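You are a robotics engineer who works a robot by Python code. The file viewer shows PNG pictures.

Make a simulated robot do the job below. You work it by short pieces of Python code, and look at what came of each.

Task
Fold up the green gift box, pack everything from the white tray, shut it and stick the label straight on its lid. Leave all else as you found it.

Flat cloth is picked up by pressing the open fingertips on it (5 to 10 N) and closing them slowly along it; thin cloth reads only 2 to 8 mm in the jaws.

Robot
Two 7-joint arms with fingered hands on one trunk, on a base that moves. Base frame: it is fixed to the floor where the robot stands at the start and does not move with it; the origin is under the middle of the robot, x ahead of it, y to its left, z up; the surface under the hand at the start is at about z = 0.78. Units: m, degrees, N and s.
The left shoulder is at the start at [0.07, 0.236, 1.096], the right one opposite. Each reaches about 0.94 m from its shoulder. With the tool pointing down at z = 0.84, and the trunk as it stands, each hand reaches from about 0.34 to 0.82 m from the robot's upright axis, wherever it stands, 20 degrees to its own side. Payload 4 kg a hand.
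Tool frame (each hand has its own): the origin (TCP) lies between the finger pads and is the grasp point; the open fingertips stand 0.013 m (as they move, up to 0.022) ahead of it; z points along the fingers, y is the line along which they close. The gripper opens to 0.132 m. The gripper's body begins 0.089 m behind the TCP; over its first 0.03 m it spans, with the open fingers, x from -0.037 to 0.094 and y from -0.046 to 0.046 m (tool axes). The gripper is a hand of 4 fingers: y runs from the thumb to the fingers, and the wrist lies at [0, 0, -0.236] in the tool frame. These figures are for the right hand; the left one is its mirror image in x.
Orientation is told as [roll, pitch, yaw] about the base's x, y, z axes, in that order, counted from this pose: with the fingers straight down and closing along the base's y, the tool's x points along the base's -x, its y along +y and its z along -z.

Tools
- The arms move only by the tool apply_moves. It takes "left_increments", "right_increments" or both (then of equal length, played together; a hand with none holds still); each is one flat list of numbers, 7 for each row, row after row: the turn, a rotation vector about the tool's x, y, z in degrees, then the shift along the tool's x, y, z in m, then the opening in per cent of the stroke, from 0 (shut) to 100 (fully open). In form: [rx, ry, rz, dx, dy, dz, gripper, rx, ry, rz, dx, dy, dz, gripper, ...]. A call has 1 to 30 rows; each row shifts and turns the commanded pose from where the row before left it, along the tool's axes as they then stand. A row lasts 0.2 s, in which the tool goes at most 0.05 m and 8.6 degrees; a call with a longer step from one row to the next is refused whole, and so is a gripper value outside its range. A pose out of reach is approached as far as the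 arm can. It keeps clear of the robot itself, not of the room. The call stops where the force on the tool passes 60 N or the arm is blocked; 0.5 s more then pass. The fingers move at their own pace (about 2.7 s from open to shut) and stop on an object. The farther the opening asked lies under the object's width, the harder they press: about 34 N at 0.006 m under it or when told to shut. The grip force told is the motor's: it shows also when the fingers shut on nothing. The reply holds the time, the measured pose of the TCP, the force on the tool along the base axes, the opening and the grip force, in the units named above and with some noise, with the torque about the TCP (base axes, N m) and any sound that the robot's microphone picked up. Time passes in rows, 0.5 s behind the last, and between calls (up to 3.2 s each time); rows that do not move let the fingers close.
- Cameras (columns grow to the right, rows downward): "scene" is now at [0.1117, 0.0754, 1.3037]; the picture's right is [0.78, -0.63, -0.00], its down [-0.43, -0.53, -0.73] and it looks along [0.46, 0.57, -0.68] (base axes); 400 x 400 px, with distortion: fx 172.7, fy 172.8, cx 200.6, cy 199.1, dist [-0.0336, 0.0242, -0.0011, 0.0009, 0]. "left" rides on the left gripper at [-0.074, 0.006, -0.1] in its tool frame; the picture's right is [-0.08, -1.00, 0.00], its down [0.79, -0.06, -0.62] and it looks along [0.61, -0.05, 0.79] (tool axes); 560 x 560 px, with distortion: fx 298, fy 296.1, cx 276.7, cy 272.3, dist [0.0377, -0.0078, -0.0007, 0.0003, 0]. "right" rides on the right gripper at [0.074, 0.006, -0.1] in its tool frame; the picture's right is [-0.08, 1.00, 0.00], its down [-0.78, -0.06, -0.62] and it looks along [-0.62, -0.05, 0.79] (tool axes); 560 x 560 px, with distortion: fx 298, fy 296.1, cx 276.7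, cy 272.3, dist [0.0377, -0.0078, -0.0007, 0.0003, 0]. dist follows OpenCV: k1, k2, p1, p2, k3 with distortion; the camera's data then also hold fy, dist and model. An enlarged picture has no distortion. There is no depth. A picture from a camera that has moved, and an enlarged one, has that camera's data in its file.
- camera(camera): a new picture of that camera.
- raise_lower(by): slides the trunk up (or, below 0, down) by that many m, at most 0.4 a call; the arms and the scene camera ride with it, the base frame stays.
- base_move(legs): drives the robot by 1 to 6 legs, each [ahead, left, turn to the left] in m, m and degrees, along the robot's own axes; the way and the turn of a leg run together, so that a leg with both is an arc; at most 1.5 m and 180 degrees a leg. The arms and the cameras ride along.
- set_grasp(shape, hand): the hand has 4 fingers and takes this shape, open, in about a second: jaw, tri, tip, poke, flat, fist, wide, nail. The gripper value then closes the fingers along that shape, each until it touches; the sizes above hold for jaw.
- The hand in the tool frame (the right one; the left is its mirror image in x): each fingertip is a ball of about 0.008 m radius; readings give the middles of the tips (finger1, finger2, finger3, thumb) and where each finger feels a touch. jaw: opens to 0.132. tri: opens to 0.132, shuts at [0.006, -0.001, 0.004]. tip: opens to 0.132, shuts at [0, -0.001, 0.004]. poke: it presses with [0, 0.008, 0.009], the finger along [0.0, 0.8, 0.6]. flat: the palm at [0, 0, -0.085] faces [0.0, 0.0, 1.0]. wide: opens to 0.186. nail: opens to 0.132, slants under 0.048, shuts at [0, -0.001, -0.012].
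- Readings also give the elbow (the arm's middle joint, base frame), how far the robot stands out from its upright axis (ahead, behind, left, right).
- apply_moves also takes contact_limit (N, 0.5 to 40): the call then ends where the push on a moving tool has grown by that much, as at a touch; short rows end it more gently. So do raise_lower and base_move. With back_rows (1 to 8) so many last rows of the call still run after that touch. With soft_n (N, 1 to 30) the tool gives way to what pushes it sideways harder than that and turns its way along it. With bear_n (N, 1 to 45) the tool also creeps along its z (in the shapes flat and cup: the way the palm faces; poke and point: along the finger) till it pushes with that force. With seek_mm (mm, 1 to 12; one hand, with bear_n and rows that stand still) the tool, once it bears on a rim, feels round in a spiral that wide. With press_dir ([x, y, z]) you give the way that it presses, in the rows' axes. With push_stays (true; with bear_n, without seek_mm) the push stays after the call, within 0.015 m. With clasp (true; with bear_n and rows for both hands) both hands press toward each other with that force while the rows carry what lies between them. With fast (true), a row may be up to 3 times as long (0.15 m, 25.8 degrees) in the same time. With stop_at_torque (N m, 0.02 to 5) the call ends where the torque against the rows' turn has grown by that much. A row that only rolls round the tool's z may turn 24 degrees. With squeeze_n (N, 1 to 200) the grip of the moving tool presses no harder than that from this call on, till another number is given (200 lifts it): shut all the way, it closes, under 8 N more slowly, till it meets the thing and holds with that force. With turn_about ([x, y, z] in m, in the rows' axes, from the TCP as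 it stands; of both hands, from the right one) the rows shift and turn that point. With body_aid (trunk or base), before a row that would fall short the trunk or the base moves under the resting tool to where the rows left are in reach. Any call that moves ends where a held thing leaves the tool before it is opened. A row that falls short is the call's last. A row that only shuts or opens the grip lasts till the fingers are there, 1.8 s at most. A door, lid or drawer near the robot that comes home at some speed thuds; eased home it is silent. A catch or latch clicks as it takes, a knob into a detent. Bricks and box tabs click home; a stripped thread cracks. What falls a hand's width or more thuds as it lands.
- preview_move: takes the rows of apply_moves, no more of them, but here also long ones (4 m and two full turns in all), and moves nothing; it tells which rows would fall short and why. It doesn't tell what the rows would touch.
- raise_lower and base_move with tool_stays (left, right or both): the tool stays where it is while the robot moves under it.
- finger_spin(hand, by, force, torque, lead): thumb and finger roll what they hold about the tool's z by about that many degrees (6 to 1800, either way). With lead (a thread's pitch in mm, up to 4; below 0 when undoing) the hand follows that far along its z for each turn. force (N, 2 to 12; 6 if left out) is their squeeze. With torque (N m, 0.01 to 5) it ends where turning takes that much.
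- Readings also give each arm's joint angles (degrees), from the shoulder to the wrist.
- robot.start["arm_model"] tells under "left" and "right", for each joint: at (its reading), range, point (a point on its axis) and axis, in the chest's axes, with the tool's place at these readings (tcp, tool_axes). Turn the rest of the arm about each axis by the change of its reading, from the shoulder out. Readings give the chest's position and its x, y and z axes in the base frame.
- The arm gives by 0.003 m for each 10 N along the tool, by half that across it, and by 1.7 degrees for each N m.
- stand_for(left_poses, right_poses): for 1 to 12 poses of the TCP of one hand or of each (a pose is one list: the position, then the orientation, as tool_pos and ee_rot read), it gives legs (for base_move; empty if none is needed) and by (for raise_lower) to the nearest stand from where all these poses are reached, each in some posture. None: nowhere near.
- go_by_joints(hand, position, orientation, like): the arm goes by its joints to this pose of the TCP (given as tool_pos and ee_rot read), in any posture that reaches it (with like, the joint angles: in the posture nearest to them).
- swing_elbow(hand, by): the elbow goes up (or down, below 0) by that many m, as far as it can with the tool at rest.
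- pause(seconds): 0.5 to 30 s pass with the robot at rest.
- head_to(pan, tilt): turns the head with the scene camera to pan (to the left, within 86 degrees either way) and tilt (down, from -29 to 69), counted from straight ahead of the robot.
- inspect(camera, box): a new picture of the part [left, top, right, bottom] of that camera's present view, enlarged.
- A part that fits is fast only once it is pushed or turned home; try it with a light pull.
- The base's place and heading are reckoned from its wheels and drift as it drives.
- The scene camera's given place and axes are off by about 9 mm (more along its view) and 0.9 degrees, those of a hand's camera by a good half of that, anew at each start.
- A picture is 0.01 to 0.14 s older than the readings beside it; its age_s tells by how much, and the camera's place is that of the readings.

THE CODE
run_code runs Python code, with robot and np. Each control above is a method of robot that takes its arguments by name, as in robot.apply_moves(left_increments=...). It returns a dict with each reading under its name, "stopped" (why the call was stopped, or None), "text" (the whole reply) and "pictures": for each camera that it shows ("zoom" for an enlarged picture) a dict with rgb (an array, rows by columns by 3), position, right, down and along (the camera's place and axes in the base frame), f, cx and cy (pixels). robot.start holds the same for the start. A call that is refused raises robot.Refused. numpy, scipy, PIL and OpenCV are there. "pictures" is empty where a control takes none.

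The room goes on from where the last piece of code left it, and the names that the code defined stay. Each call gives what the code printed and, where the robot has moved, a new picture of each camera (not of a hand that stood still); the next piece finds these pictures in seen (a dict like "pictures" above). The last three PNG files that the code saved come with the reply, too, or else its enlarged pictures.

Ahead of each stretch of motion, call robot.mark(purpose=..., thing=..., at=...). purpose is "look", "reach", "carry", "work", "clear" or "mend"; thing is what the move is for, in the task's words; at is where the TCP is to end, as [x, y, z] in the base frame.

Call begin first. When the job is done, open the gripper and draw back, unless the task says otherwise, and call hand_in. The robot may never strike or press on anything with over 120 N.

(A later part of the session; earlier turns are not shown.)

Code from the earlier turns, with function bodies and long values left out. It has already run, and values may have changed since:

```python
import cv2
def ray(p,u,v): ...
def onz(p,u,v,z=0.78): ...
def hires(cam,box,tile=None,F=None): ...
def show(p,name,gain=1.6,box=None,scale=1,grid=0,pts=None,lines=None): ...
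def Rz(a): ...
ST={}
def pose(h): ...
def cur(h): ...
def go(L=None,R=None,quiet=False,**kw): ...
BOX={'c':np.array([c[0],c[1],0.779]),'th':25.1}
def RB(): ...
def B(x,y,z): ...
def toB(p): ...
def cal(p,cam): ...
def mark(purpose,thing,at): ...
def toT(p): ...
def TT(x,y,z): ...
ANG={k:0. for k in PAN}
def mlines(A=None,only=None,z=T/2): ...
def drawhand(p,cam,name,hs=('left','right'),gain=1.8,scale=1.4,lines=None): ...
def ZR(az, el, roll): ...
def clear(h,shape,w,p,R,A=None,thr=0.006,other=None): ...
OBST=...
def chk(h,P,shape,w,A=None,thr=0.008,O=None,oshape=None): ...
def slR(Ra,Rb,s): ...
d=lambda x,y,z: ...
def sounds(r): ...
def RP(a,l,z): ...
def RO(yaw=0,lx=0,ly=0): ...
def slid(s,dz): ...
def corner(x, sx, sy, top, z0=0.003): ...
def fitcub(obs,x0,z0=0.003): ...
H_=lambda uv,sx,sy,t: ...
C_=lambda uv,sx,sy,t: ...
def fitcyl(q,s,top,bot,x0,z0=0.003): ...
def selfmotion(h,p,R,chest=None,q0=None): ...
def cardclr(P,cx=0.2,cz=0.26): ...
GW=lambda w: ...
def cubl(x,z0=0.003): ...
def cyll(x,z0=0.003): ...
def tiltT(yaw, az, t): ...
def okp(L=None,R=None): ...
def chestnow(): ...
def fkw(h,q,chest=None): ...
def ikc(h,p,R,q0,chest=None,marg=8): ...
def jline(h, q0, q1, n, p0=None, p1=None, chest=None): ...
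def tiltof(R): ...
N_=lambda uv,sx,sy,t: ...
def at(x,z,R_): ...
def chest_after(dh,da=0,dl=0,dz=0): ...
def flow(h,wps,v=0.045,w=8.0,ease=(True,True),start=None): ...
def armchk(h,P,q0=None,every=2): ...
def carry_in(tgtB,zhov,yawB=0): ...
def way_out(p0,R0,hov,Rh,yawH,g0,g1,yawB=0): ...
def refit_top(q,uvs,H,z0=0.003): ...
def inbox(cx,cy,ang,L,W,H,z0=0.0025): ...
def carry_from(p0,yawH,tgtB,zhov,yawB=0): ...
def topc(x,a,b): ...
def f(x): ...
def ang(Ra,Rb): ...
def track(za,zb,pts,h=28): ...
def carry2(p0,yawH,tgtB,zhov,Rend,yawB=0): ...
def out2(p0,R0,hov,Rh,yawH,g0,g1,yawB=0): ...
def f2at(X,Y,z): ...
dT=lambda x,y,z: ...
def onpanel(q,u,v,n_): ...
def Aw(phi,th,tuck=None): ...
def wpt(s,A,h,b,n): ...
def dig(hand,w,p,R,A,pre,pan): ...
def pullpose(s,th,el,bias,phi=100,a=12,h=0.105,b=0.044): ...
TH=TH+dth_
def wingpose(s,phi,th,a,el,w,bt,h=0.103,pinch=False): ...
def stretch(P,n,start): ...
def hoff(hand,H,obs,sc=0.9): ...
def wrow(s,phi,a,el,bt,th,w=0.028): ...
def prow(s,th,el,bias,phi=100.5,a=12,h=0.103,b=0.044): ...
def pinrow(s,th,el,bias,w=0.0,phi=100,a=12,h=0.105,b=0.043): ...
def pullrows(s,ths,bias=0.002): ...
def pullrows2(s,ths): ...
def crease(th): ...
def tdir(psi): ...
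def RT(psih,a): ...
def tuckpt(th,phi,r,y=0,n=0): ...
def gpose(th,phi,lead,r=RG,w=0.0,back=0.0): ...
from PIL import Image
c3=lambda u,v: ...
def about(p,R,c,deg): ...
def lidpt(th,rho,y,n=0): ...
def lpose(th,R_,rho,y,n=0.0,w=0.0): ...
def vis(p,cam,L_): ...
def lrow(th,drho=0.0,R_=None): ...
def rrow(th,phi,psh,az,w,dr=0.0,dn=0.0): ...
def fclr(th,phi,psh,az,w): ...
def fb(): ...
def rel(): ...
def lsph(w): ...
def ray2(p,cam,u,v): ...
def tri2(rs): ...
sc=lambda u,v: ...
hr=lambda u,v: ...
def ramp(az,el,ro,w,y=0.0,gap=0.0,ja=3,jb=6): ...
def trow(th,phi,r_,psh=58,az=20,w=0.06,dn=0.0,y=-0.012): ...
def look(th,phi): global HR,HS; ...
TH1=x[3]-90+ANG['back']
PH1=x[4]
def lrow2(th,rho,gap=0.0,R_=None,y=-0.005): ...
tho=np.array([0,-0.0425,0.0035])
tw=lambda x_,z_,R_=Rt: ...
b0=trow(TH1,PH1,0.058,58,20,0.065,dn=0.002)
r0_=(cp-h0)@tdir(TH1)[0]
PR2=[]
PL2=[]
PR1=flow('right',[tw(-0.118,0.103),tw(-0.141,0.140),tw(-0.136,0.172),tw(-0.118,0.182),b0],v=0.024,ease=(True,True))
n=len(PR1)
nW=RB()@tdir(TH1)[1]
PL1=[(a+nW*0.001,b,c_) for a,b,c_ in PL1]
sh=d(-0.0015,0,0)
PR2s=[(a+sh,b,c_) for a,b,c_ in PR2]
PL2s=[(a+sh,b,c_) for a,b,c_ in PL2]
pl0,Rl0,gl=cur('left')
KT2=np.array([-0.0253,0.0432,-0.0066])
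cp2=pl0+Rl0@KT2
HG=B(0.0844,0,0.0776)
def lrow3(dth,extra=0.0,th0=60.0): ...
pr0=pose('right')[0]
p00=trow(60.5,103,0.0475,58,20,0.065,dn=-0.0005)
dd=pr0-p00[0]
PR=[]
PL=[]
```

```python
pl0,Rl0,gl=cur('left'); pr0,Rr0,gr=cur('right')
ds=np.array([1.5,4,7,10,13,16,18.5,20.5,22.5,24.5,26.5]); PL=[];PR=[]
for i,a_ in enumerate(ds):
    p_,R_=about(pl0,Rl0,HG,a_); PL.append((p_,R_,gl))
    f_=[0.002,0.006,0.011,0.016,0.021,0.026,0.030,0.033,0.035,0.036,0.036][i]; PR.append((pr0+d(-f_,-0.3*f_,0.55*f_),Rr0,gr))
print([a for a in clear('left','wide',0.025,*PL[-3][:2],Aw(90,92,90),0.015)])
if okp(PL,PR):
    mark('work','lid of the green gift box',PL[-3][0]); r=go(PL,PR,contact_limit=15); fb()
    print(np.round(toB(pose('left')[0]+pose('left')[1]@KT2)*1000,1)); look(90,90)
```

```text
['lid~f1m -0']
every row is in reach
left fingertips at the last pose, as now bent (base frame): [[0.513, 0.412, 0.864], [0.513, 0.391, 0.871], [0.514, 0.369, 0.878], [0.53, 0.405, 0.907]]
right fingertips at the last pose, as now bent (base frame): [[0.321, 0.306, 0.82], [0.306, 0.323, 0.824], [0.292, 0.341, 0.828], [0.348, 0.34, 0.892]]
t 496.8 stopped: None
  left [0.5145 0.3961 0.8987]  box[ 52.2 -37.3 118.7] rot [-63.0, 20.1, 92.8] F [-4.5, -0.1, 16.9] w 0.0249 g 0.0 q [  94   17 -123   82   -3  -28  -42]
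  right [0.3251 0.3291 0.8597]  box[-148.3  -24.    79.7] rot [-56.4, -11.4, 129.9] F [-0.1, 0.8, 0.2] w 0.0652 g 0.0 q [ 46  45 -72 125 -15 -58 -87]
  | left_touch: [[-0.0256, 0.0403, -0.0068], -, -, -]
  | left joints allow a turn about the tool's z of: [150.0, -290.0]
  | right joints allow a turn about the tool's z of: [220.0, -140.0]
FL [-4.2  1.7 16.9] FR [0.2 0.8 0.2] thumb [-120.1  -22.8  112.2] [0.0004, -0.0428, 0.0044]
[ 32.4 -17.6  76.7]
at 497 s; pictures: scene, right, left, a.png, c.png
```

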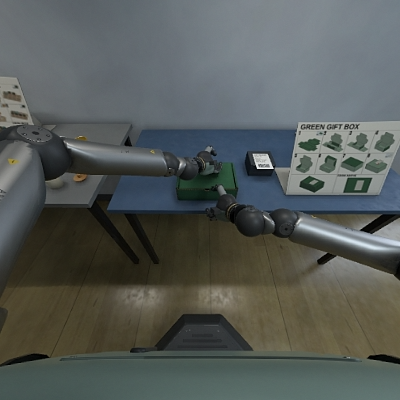

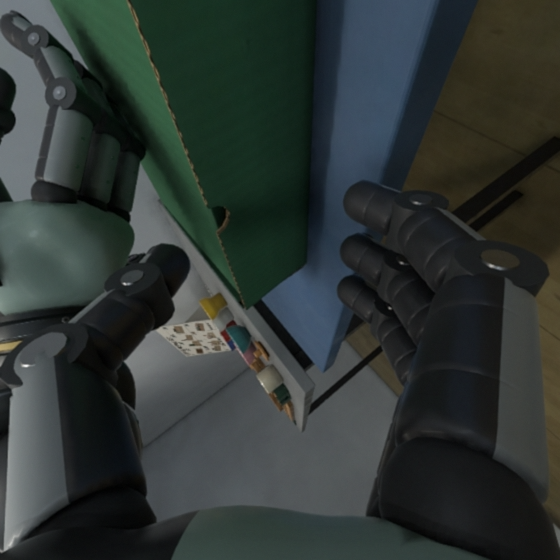

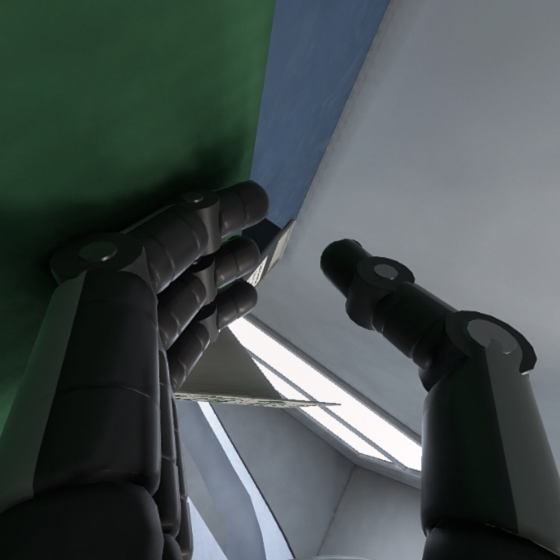

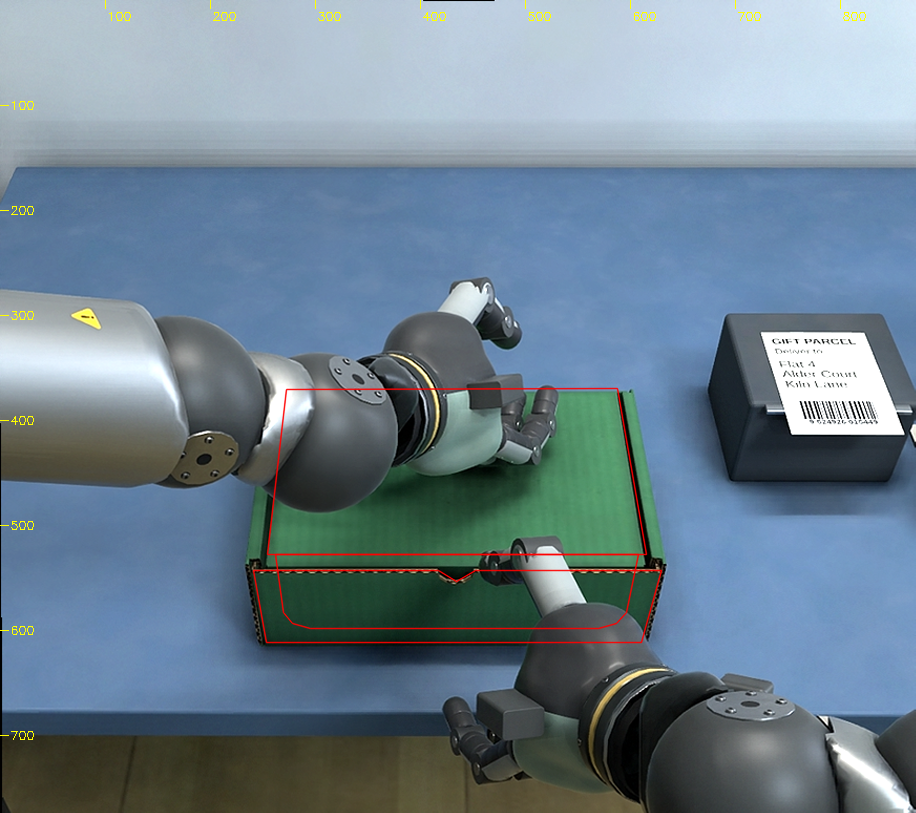

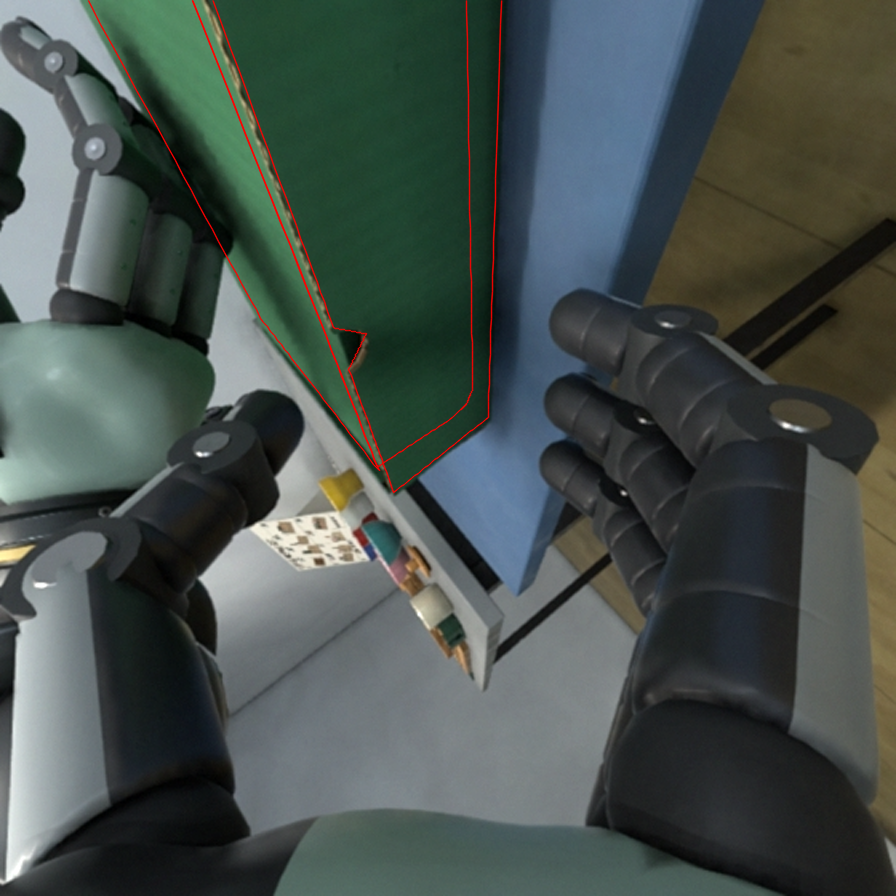

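```python
HD=hires('scene',[238,145,282,185],tile=24); show(cal(HD,'scene'),'a.png',1.0,scale=0.9,grid=100)
z_=robot.inspect(camera='scene',box=[335,150,400,205])['pictures']['zoom']; Image.fromarray(z_['rgb']).resize((900,int(900*z_['rgb'].shape[0]/z_['rgb'].shape[1])),Image.LANCZOS).save('b.png')
print(HD['rgb'].shape)
```

```text
(655, 719, 3)
at 497 s; pictures: a.png, b.png
```

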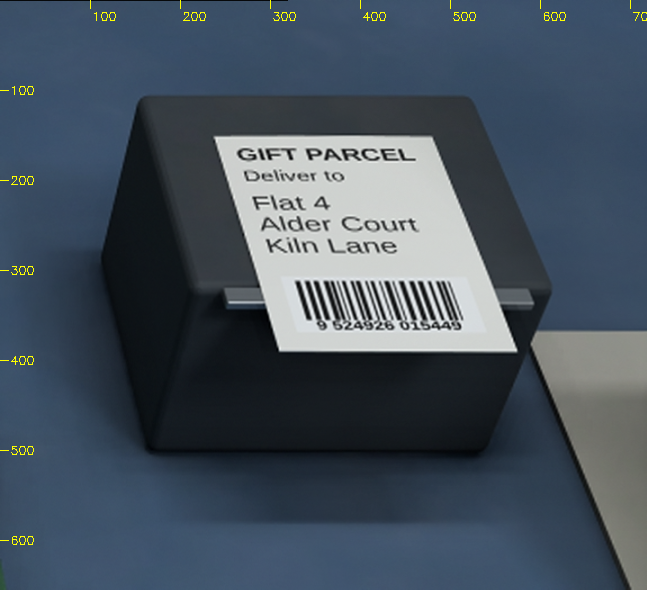

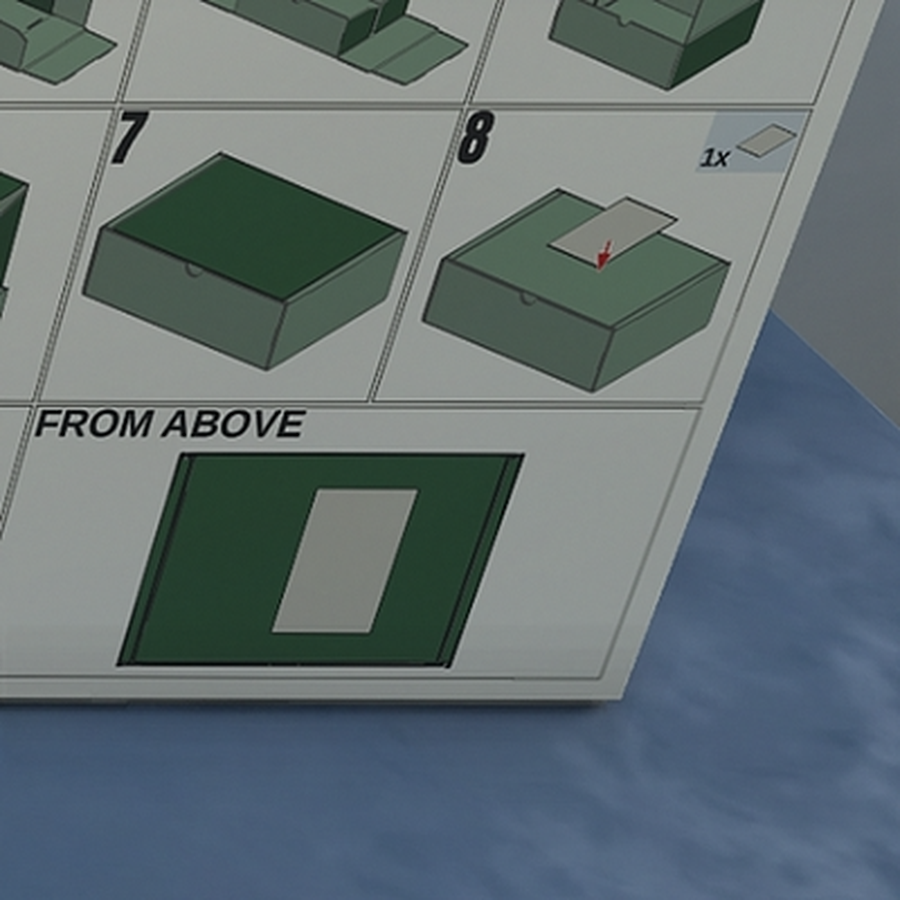

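```python
z_=robot.inspect(camera='scene',box=[340,174,380,202])['pictures']['zoom']; im=np.clip((z_['rgb']/255.)**0.8*1.4*255,0,255).astype(np.uint8); print(im.shape)
s_=1200/im.shape[1]; Image.fromarray(im).resize((1200,int(im.shape[0]*s_)),Image.LANCZOS).save('b.png'); ZC=z_; SC_=s_
```

```text
(400, 400, 3)
at 497 s; pictures: b.png
```

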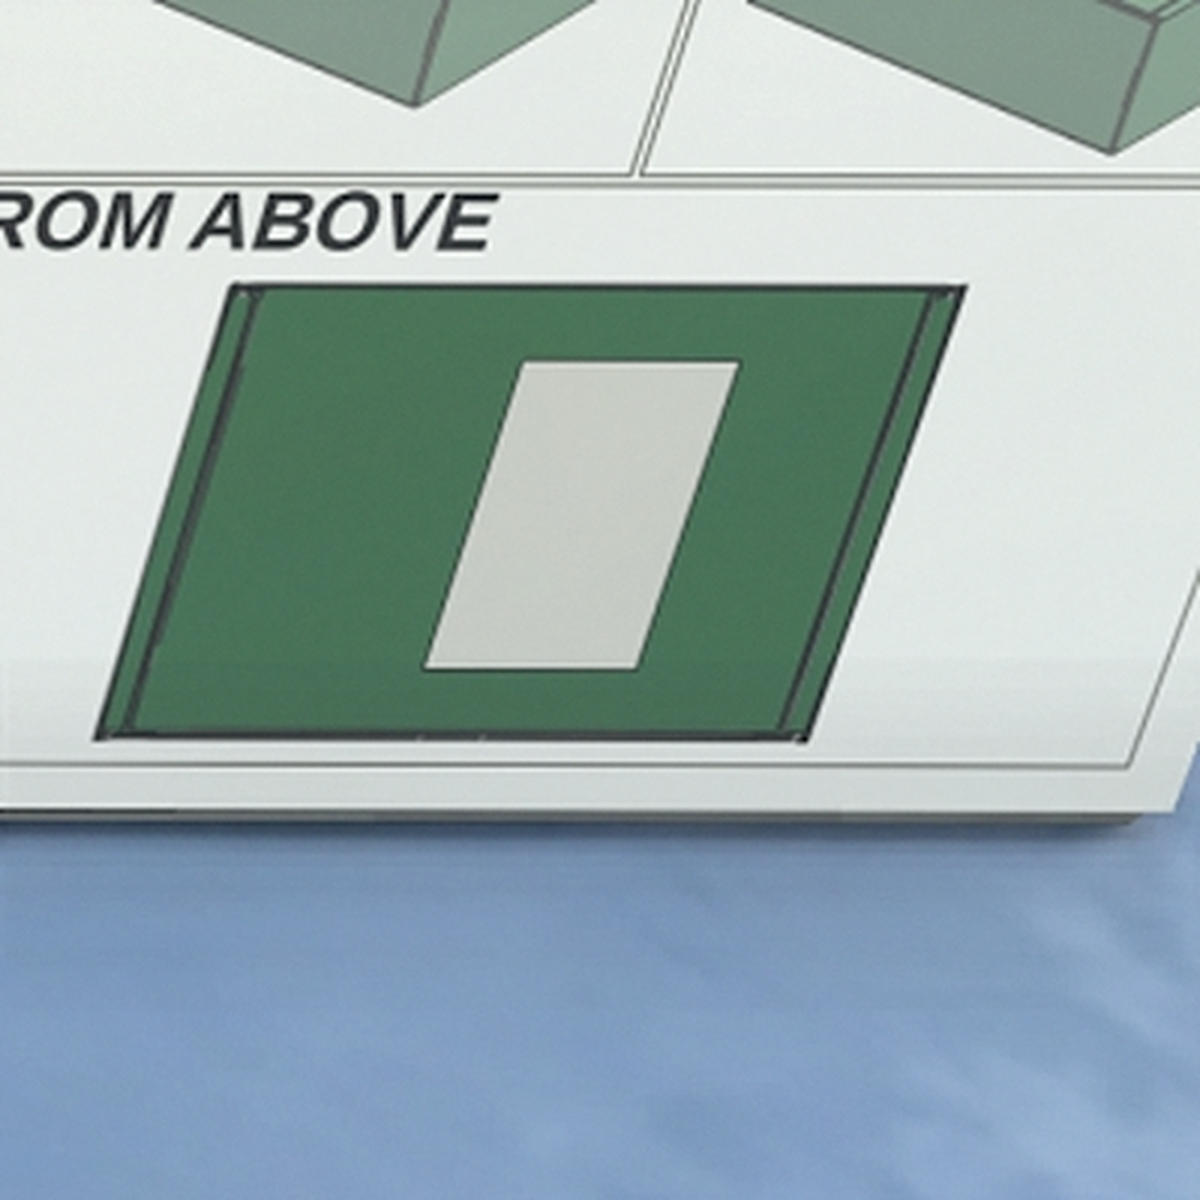

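```python
src_=np.float32([(231,285),(967,286),(806,741),(95,739)]); dst_=np.float32([(85,126),(85,-126),(-85,-126),(-85,126)])
Hc=cv2.getPerspectiveTransform(src_,dst_); lab=cv2.perspectiveTransform(np.float32([[(522,360),(741,361),(638,670),(423,669)]]),Hc)[0]; print(np.round(lab,1),lab.mean(0))
q=cal(HD,'scene'); LP=[(214.5,137),(432.5,136),(517,351),(279.5,350.5)]
for z0 in(0.074,0.077,0.080,0.083):
    Pn=np.array([toT(onz(q,u/0.9,v/0.9,0.78+z0)) for u,v in LP]); print(z0,np.round(Pn[:,:2]*1000,1).tolist(),np.round([np.linalg.norm(Pn[i]-Pn[(i+1)%4])*1000 for i in range(4)],1))
print('base',[np.round(toT(onz(q,u/0.9,v/0.9,0.78))*1000,1) for u,v in((148,451),(484,451))])
for z0 in(0.070,0.075,0.080): print('top',z0,[np.round(toT(onz(q,u/0.9,v/0.9,0.78+z0))[:2]*1000,1) for u,v in((190,290),(551,290),(140,97),(472,97),(224,290),(533,290))])
print('card foot',[np.round(toT(onz(q,u/0.9,v/0.9,0.783))[:2]*1000,1) for u,v in((528,332),(632,585))])
print(OBST)
```

```text
[[ 57.9  18. ]
 [ 57.7 -57.5]
 [-57.9 -58.1]
 [-57.7  17.7]] [ -0.0179 -19.9704]
0.074 [[297.9, -656.2], [299.2, -732.3], [184.3, -732.5], [183.7, -656.9]] [ 76.1 115.   75.6 114.2]
0.077 [[293.7, -654.8], [295.0, -730.4], [180.7, -730.7], [180.1, -655.5]] [ 75.7 114.3  75.2 113.6]
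0.08 [[289.5, -653.4], [290.7, -728.6], [177.1, -728.8], [176.6, -654.1]] [ 75.2 113.6  74.7 112.9]
0.083 [[285.2, -652.0], [286.5, -726.7], [173.5, -726.9], [173.0, -652.6]] [ 74.8 112.9  74.3 112.2]
base [array([ 217.3, -635.3,    0. ]), array([ 218.6, -753.2,    0. ])]
top 0.07 [array([ 218.8, -635.2]), array([ 220., -754.]), array([ 327.4, -635.7]), array([ 328.4, -754.3]), array([ 219. , -646.4]), array([ 220. , -748.1])]
top 0.075 [array([ 212.6, -633. ]), array([ 213.7, -750.7]), array([ 320.1, -633.5]), array([ 321.1, -751. ]), array([ 212.7, -644.1]), array([ 213.7, -744.9])]
top 0.08 [array([ 206.3, -630.9]), array([ 207.5, -747.4]), array([ 312.8, -631.4]), array([ 313.8, -747.7]), array([ 206.4, -641.9]), array([ 207.4, -741.6])]
card foot [array([ 279.8, -783.2]), array([ 150.1, -784.4])]
[('table', (0, -1.38, -0.03), (0.68, 0, 0)), ('grey', (0, 0.058, 0), (0.7, 1, 0.031)), ('disp', (0.21, -0.757, 0), (0.325, -0.638, 0.076)), ('label', (0.175, -0.73, 0.076), (0.29, -0.654, 0.081)), ('card', (0.086, -1.21, 0), (0.275, -0.785, 0.1)), ('card2', (0.14, -1.21, 0.1), (0.25, -0.785, 0.265))]
at 497 s; pictures: none, as the robot has not moved
```

```python
ANG.update(Aw(90,90.5,88))
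def ZT(az,el,roll): return Rz(TH)@RB().T@ZR(az,el,roll)
Rg=ZT(0,3,90); print(np.round(Rz(-TH)@Rg,2))
pr0,Rr0,gr=cur('right'); print(np.round(toT(pr0),3))
WG=0.028
pre=TT(0.125,-0.6947,0.080)
PR=flow('right',[(TT(-0.008,-0.53,0.092),slR(Rr0,Rg,0.35),GW(0.05)),(TT(0.012,-0.64,0.092),slR(Rr0,Rg,0.8),GW(0.036)),(TT(0.07,-0.688,0.084),Rg,GW(WG)),(pre,Rg,GW(WG))],v=0.034)
pl0,Rl0,gl=cur('left'); RLw=ZR(-68,55,0)
PL=[(pl0+d(0,0,0.004),Rl0,gl)]
PL+=flow('left',[(pl0+d(0,0.01,0.03),slR(Rl0,RLw,0.15),GW(0.02)),(B(0.06,0.075,0.155),RLw,GW(0.008))],v=0.025,w=7.5,start=PL[0])
print(len(PL),len(PR)); n=max(len(PL),len(PR))
if len(PR)<n: PR=stretch(PR,n,cur('right'))
chk('right',PR,'wide',lambda i,b:b[2]/100*0.186,ANG,0.012); chk('left',PL,'wide',lambda i,b:b[2]/100*0.186,ANG,0.008)
print(okp(PL,PR)); armchk('right',PR,every=3)
```

```text
[[ 0.   -0.05  1.  ]
 [-1.   -0.   -0.  ]
 [ 0.   -1.   -0.05]]
[-0.007 -0.453  0.08 ]
11 12
left 0 ['lid~f1m 4']
every row is in reach
left fingertips at the last pose, as now bent (base frame): [[0.456, 0.503, 0.908], [0.468, 0.488, 0.922], [0.48, 0.474, 0.935], [0.497, 0.519, 0.923]]
right fingertips at the last pose, as now bent (base frame): [[0.55, 0.137, 0.82], [0.542, 0.158, 0.82], [0.534, 0.18, 0.82], [0.545, 0.159, 0.903]]
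True
0 [-0.008 -0.472  0.084] [ 46  48 -76 126  -5 -59 -94] 0.0 card 0.485 lid 0.318
3 [-0.006 -0.562  0.092] [  34   54  -80  128   45  -50 -138] 0.0 card 0.550 lid 0.368
6 [ 0.019 -0.648  0.092] [  28   57  -79  121   58  -36 -143] 0.0 card 0.555 lid 0.379
9 [ 0.095 -0.694  0.082] [  32   54  -76  104   52  -30 -133] 0.0 card 0.494 lid 0.330
11 [ 0.125 -0.695  0.08 ] [  35   52  -75   99   47  -29 -129] 0.0 card 0.467 lid 0.305
at 497 s; pictures: scene
```

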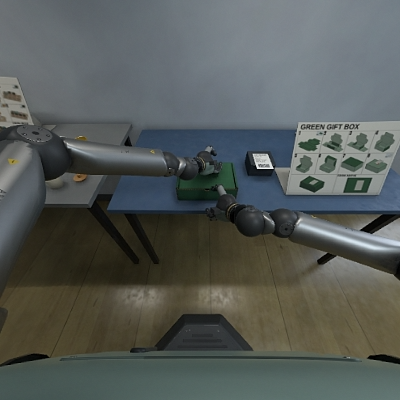

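```python
mark('reach','label on the dispenser',PR[-1][0])
r=go(PL,PR)
HS=hires('scene',[140,105,290,225],tile=62); drawhand(HS,'scene','a.png',scale=1.05,hs=(),lines=mlines(ANG,only=['front','lid']))
HR=hires('right',[130,150,430,450],tile=300); show(cal(HR,'right'),'c.png',1.4,scale=900/HR['rgb'].shape[1],grid=50); print(HR['rgb'].shape, np.round(toT(pose('right')[0]),4))
```

```text
t 500.2 stopped: None
  left [0.4809 0.5044 0.9271]  box[ 64.2  75.4 147.1] rot [-0.2, 35.5, 135.1] F [-0.4, -0.1, -0.1] w 0.0072 g 0.1 q [  98   14 -112   45  -45   37  -20]
  right [0.5385 0.1578 0.8585]  box[ -20.  -265.7   78.5] rot [-86.9, -0.1, 112.7] F [0.5, -0.4, 0.1] w 0.0289 g 0.1 q [  42   53  -86   98   52  -32 -126]
  | left joints allow a turn about the tool's z of: [190.0, -220.0]
  | right joints allow a turn about the tool's z of: [350.0, -50.0]
(559, 560, 3) [ 0.1246 -0.6935  0.0785]
at 500 s; pictures: scene, right, left, a.png, c.png
```

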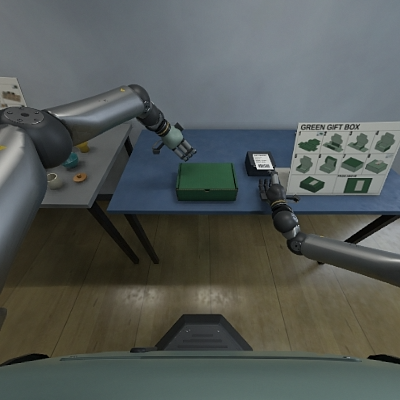

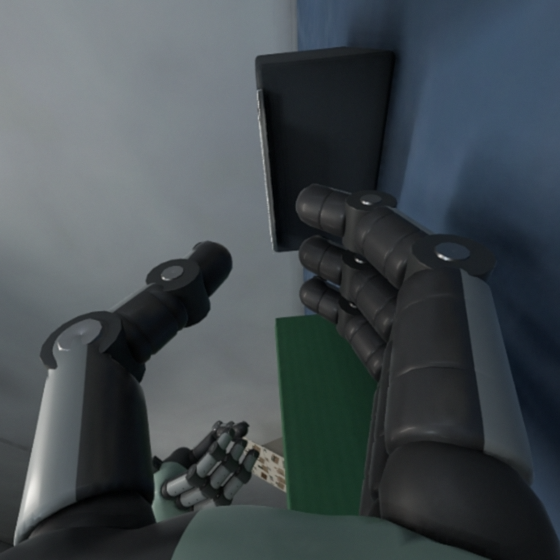

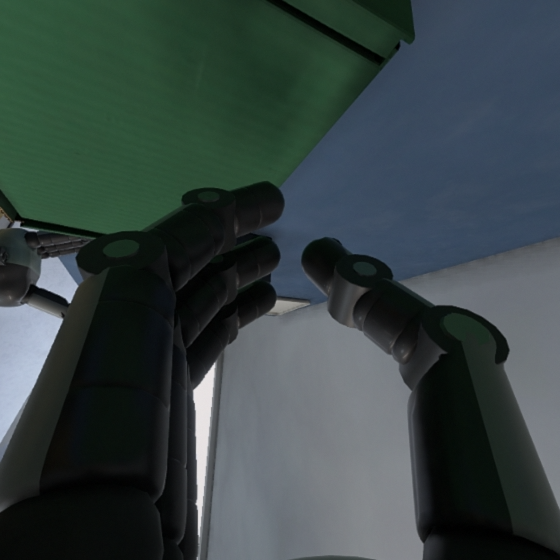

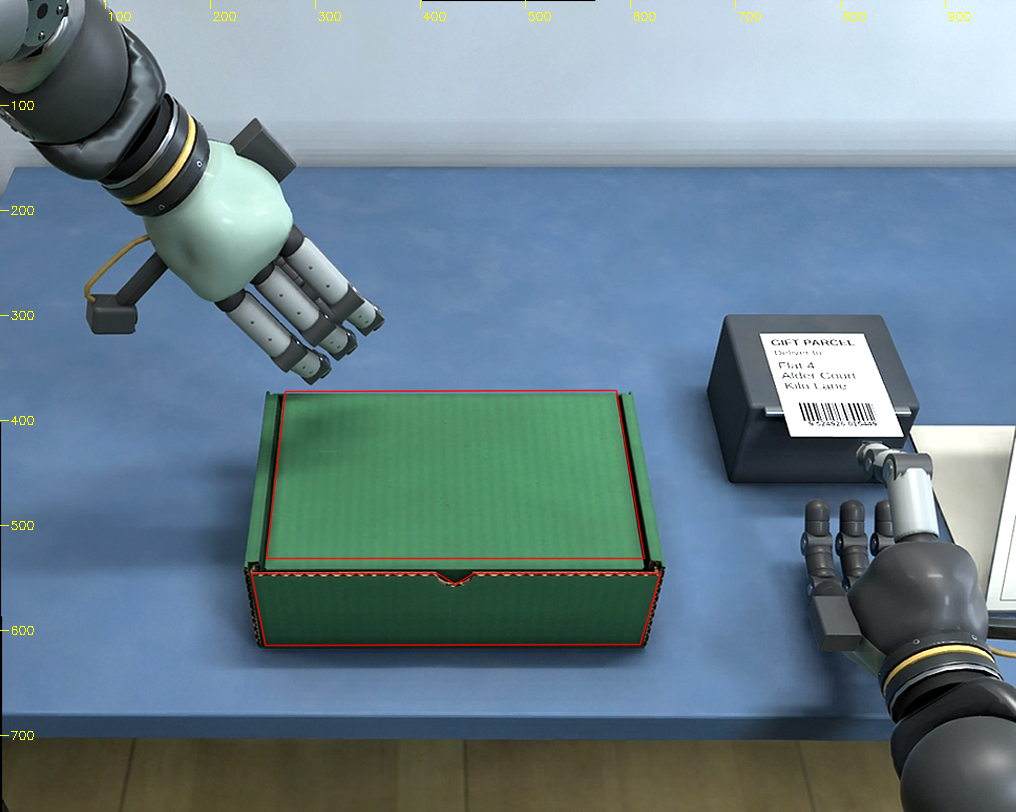

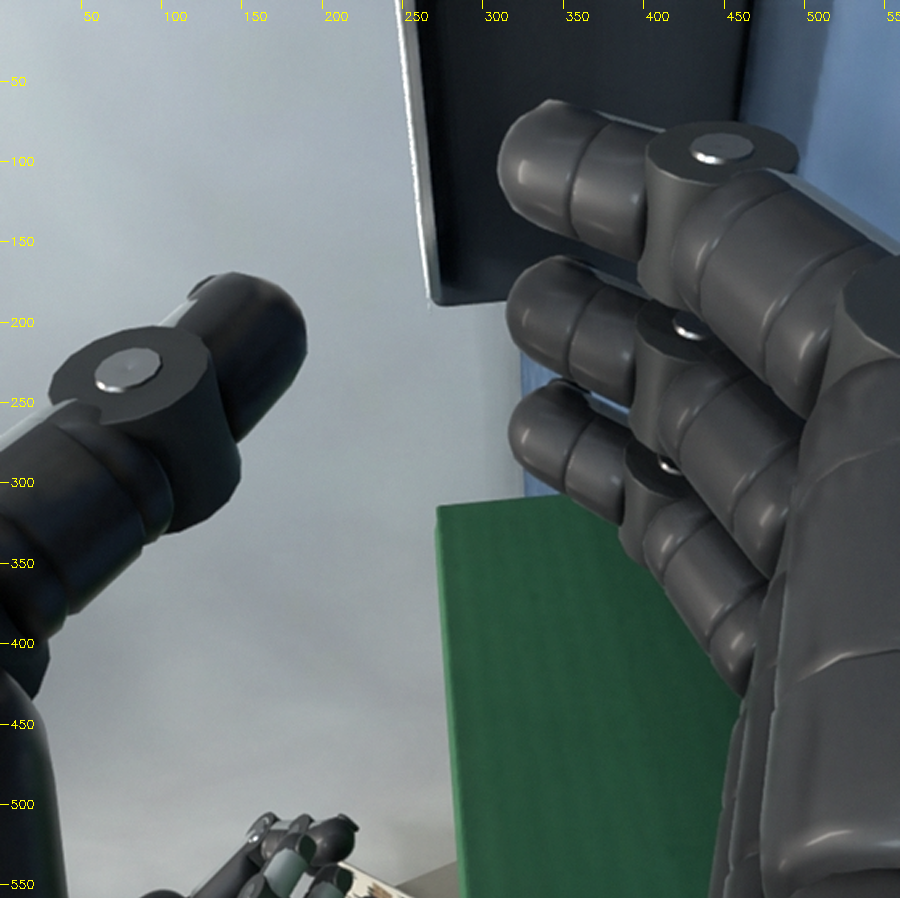

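```python
HR=hires('right',[215,45,405,265],tile=110); s_=1000/HR['rgb'].shape[0]; show(cal(HR,'right'),'c.png',1.5,scale=s_,grid=100); print(HR['rgb'].shape,s_)
```

```text
(1116, 970, 3) 0.8960573476702509
at 500 s; pictures: c.png
```

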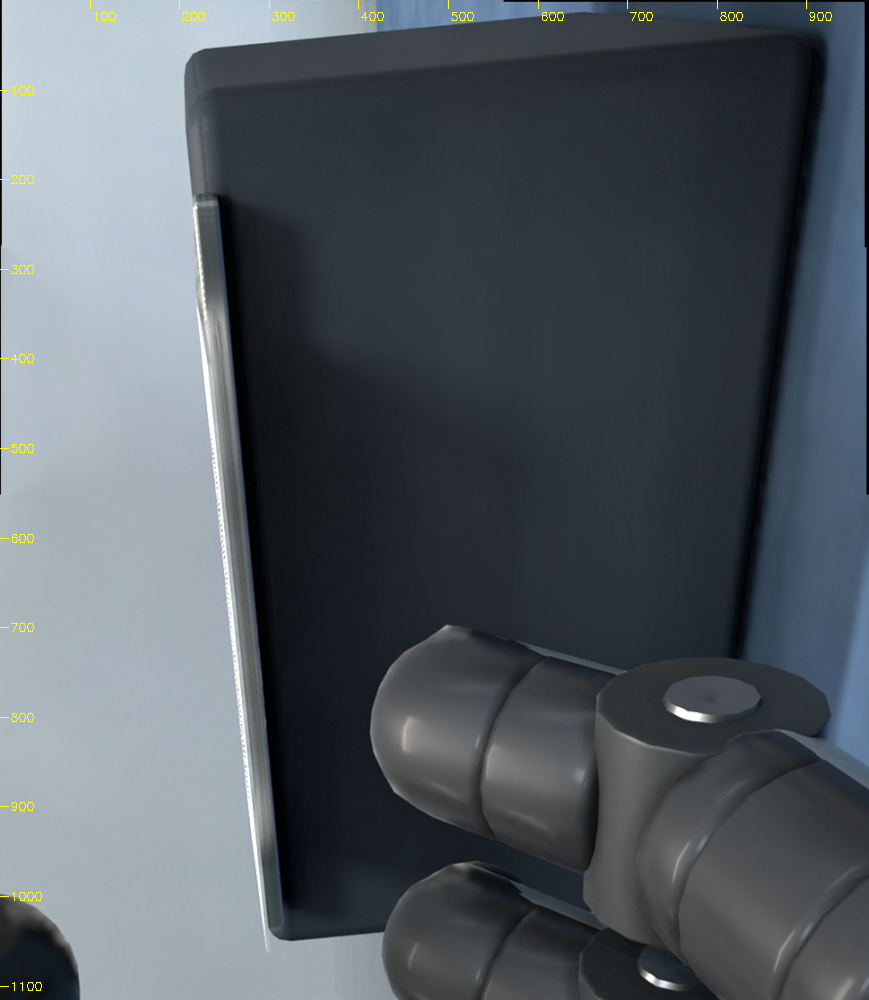

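```python
qh=cal(HR,'right'); qs=cal(HD,'scene')
def tri3(a,b):
    (o1,d1),(o2,d2)=a,b; d1=d1/np.linalg.norm(d1); d2=d2/np.linalg.norm(d2); t=np.linalg.lstsq(np.c_[d1,-d2],o2-o1,rcond=None)[0]; return np.round(toT(o1+d1*t[0])*1000,1),np.round(toT(o2+d2*t[1])*1000,1)
print('cam',np.round(toT(np.array(qh['position']))*1000,1))
print('front-left',tri3(ray(qh,268/s_,950/s_),ray(qs,279.5/0.9,350.5/0.9)))
print('bar right',tri3(ray(qh,195/s_,204/s_),ray(qs,533/0.9,303/0.9)))
print('disp bottom right',tri3(ray(qh,812/s_,45/s_),ray(qs,484/0.9,451/0.9)))
for uv in((213,455),(240,720),(199,300)):
    o,dr=ray(qh,uv[0]/s_,uv[1]/s_); o=toT(o); dr=Rz(-TH)@dr; print(uv,np.round((o+dr*(0.183-o[0])/dr[0])*1000,1))
```

```text
cam [  23.8 -767.4   75. ]
front-left (array([ 182.9, -657. ,   75.8]), array([ 182.5, -656.4,   75. ]))
bar right (array([ 207.7, -745.1,   76.1]), array([ 207.4, -743.4,   74.7]))
disp bottom right (array([ 218.6, -754.1,    1.9]), array([ 218. , -752.8,    0.6]))
(213, 455) [ 183.  -724.1   76.6]
(240, 720) [ 183.  -692.2   76.5]
(199, 300) [ 183.  -739.5   76.5]
at 500 s; pictures: none, as the robot has not moved
```

```python
gp=TT(0.190,-0.6945,0.0755)
PR=flow('right',[(gp,Rg,GW(0.016))],v=0.022,ease=(True,True))
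if okp(None,PR):
    mark('reach','label on the dispenser',gp); r=go(None,PR,quiet=True)
    print(np.round(toT(pose('right')[0])*1000,1),ST['right_force'])
HR=robot.camera(camera='right')['pictures']['right']
z_=robot.inspect(camera='right',box=[170,130,390,350])['pictures']['zoom']; Image.fromarray(np.clip(z_['rgb']*1.5,0,255).astype(np.uint8)).resize((840,840)).save('c.png')
HD2=hires('scene',[238,145,292,195],tile=30); show(cal(HD2,'scene'),'a.png',1.0,scale=1.0)
```

```text
every row is in reach
right fingertips at the last pose, as now bent (base frame): [[0.612, 0.161, 0.835], [0.603, 0.183, 0.835], [0.595, 0.204, 0.835], [0.604, 0.183, 0.881]]
[ 189.9 -694.3   77.3] [-0.2, 0.2, 0.3]
at 502 s; pictures: scene, right, c.png, a.png
```

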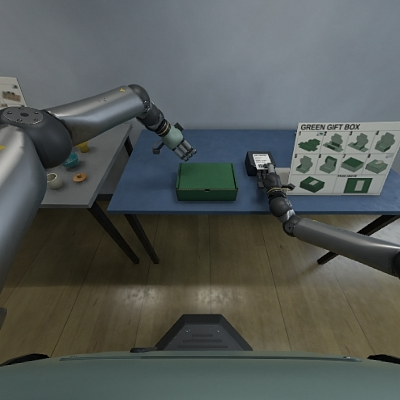

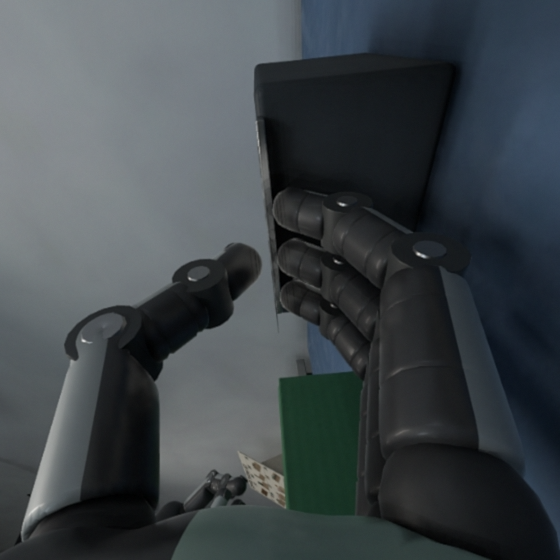

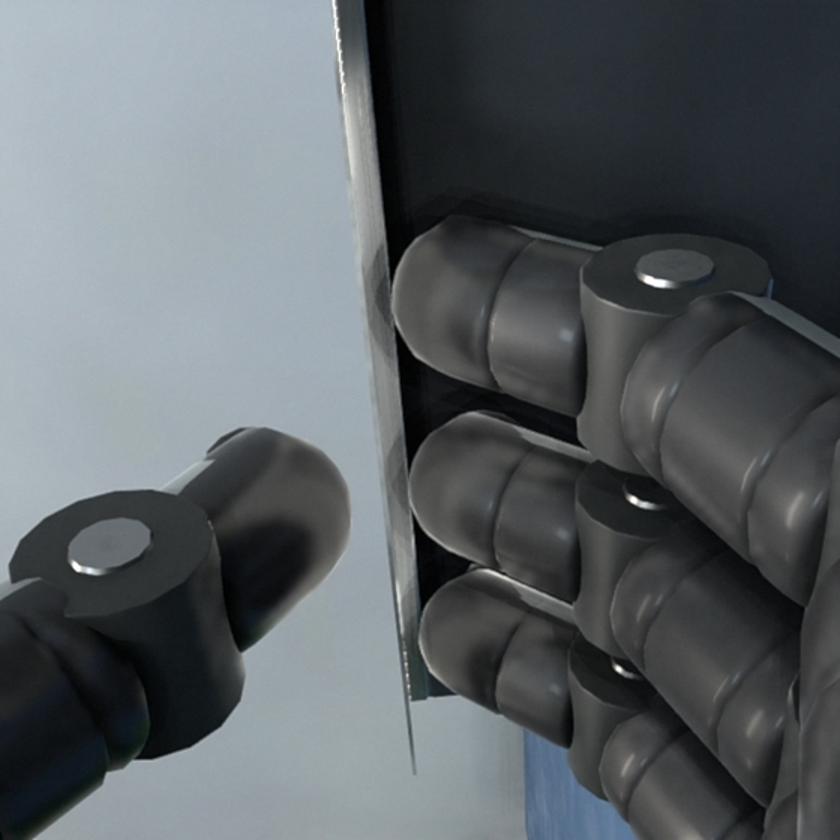

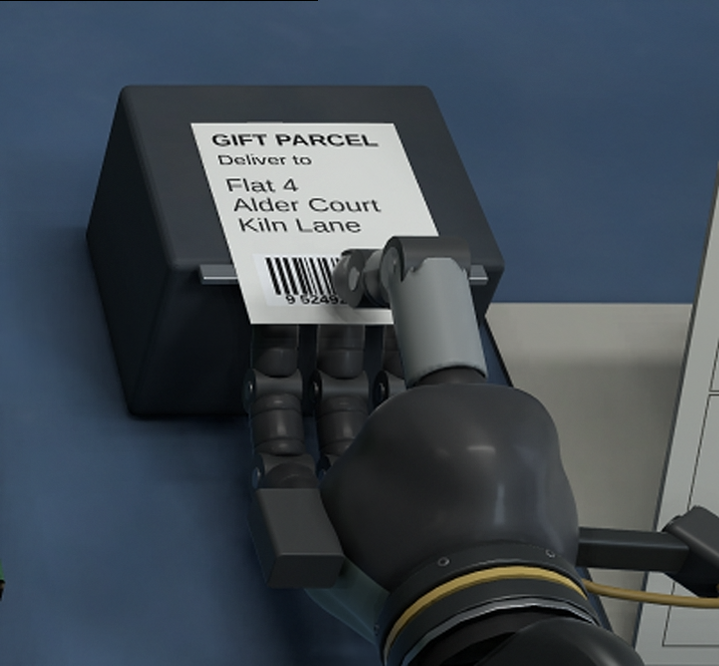

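```python
p0,R0,_=cur('right')
r=go(None,[(p0,R0,0)],squeeze_n=12)
mark('work','label (peel it off the dispenser)',p0+dT(-0.025,0,0.025))
PR=[(p0+dT(-a_,0,b_),R0,0) for a_,b_ in((0.001,0.001),(0.004,0.003),(0.008,0.007),(0.013,0.012),(0.019,0.018),(0.025,0.025))]
if okp(None,PR): r=go(None,PR,contact_limit=7)
z_=robot.inspect(camera='right',box=[120,20,440,340])['pictures']['zoom']; Image.fromarray(np.clip(z_['rgb']*1.5,0,255).astype(np.uint8)).resize((840,840)).save('c.png')
HD2=hires('scene',[238,140,292,195],tile=30); show(cal(HD2,'scene'),'a.png',1.0,scale=1.0)
```

```text
t 502.8 stopped: None
  right [0.5991 0.1822 0.8569]  box[  45.3 -267.3   76.9] rot [-86.8, 0.0, 112.6] F [-0.7, 0.5, 0.5] w 0.0004 g 12.3 q [  46   47  -83   86   42  -29 -119]
  | left_mean force: [-0.11, 0.27, -0.04]
  | right_mean force: [0.01, 0.04, -0.07]
  | right_touch: [-, [-0.0003, 0.0014, 0.0048], -, [-0.0001, 0.0007, 0.004]]
  | right joints allow a turn about the tool's z of: [360.0, -80.0]
every row is in reach
right fingertips at the last pose, as now bent (base frame): [[0.589, 0.152, 0.877], [0.582, 0.174, 0.874], [0.571, 0.194, 0.879], [0.58, 0.173, 0.89]]
t 504.8 stopped: None
  right [0.5745 0.1715 0.8841]  box[  18.5 -267.4  104.1] rot [-87.2, -0.2, 112.7] F [0.6, -0.7, 0.1] w 0.0004 g 11.8 q [  47   52  -85   95   45  -32 -122]
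  | right_touch: [-, [-0.0003, 0.0028, 0.004], -, [0.0007, 0.0032, 0.0033]]
  | right joints allow a turn about the tool's z of: [360.0, -60.0]
at 505 s; pictures: scene, right, c.png, a.png
```

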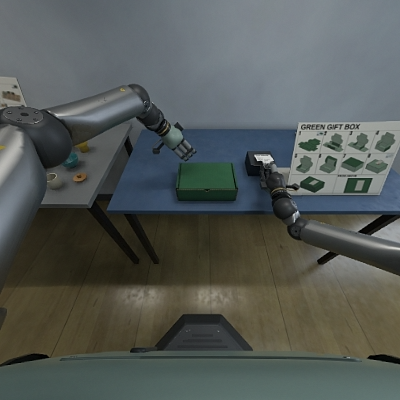

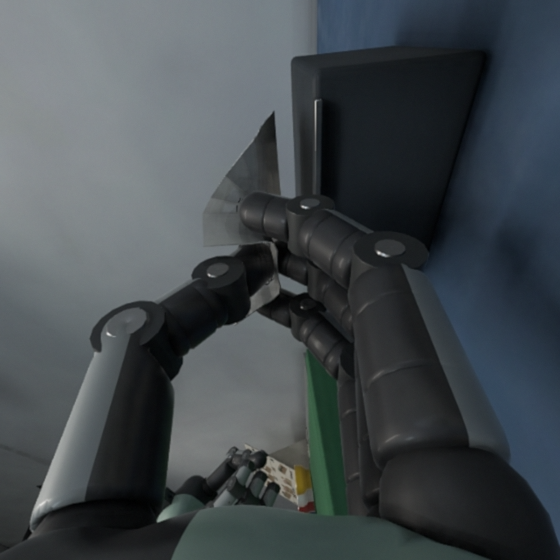

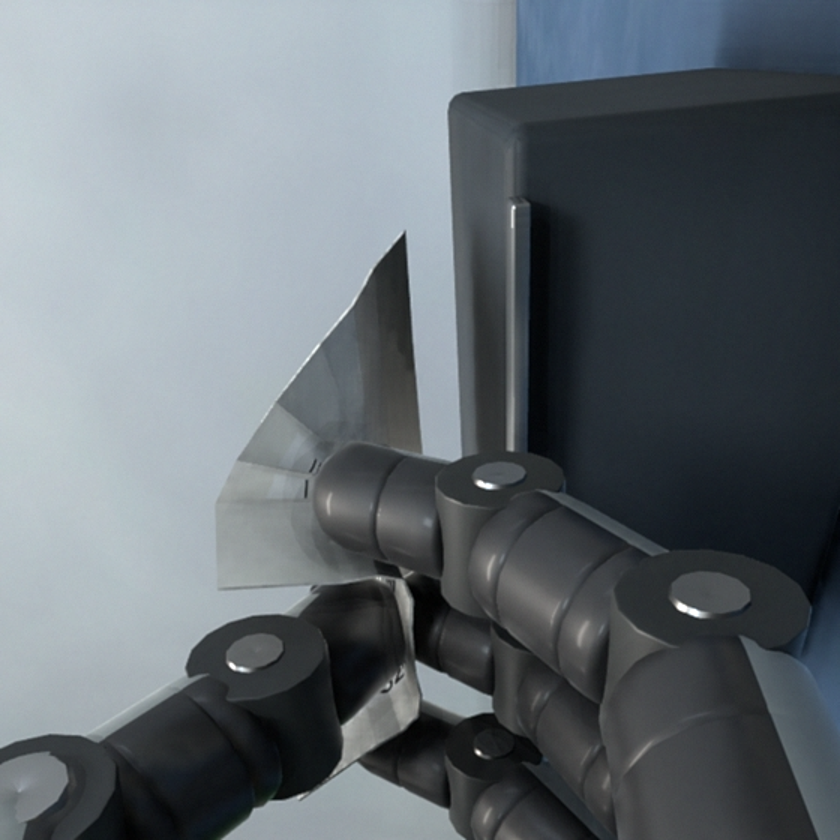

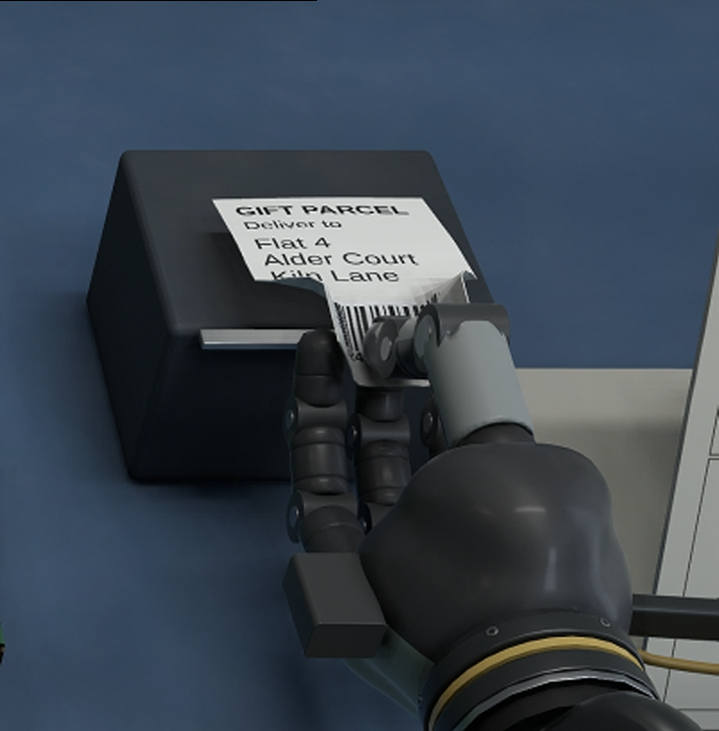

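```python
qs=cal(HD2,'scene'); qh=cal(z_,'right'); s_=840/z_['rgb'].shape[1]
a_,b_=tri3(ray(qh,405/s_,232/s_),ray(qs,419,196)); print(a_,b_)
FR_=TT(*((a_+b_)/2000)); zf=FR_[2]
for dz in(-0.003,0,0.003):
    FL_=onz(qs,212,199,zf+dz); print(dz,np.round(toT(FL_)*1000,1),np.round(np.linalg.norm(FL_-FR_)*1000,1))
p0,R0=pose('right'); print('tool frame',np.round(R0.T@(FR_-p0)*1000,1),np.round(R0.T@(onz(qs,212,199,zf)-p0)*1000,1))
for uv in((416,400),(422,452)):
    o,dr=ray(qh,uv[0]/s_,uv[1]/s_); o=toT(o); dr=Rz(-TH)@dr; print(uv,np.round((o+dr*(toT(FR_)[0]-o[0])/dr[0])*1000,1))
```

```text
[ 272.5 -732.    90.7] [ 272.2 -730.7   89.6]
-0.003 [ 273.2 -656.4   87.1] 75.0
0 [ 269.  -655.    90.1] 76.4
0.003 [ 264.8 -653.6   93.2] 78.2
tool frame [ 37.    8.5 109.7] [-39.4   8.9 106.5]
(416, 400) [ 272.3 -691.6   90.9]
(422, 452) [ 272.3 -676.8   90.2]
at 505 s; pictures: none, as the robot has not moved
```

```python
HB=hires('scene',[170,155,245,207],tile=27); s_=1300/HB['rgb'].shape[1]; show(cal(HB,'scene'),'a.png',1.3,scale=s_,grid=100); print(HB['rgb'].shape,s_); SB=s_
```

```text
(771, 1110, 3) 1.1711711711711712
at 505 s; pictures: a.png
```

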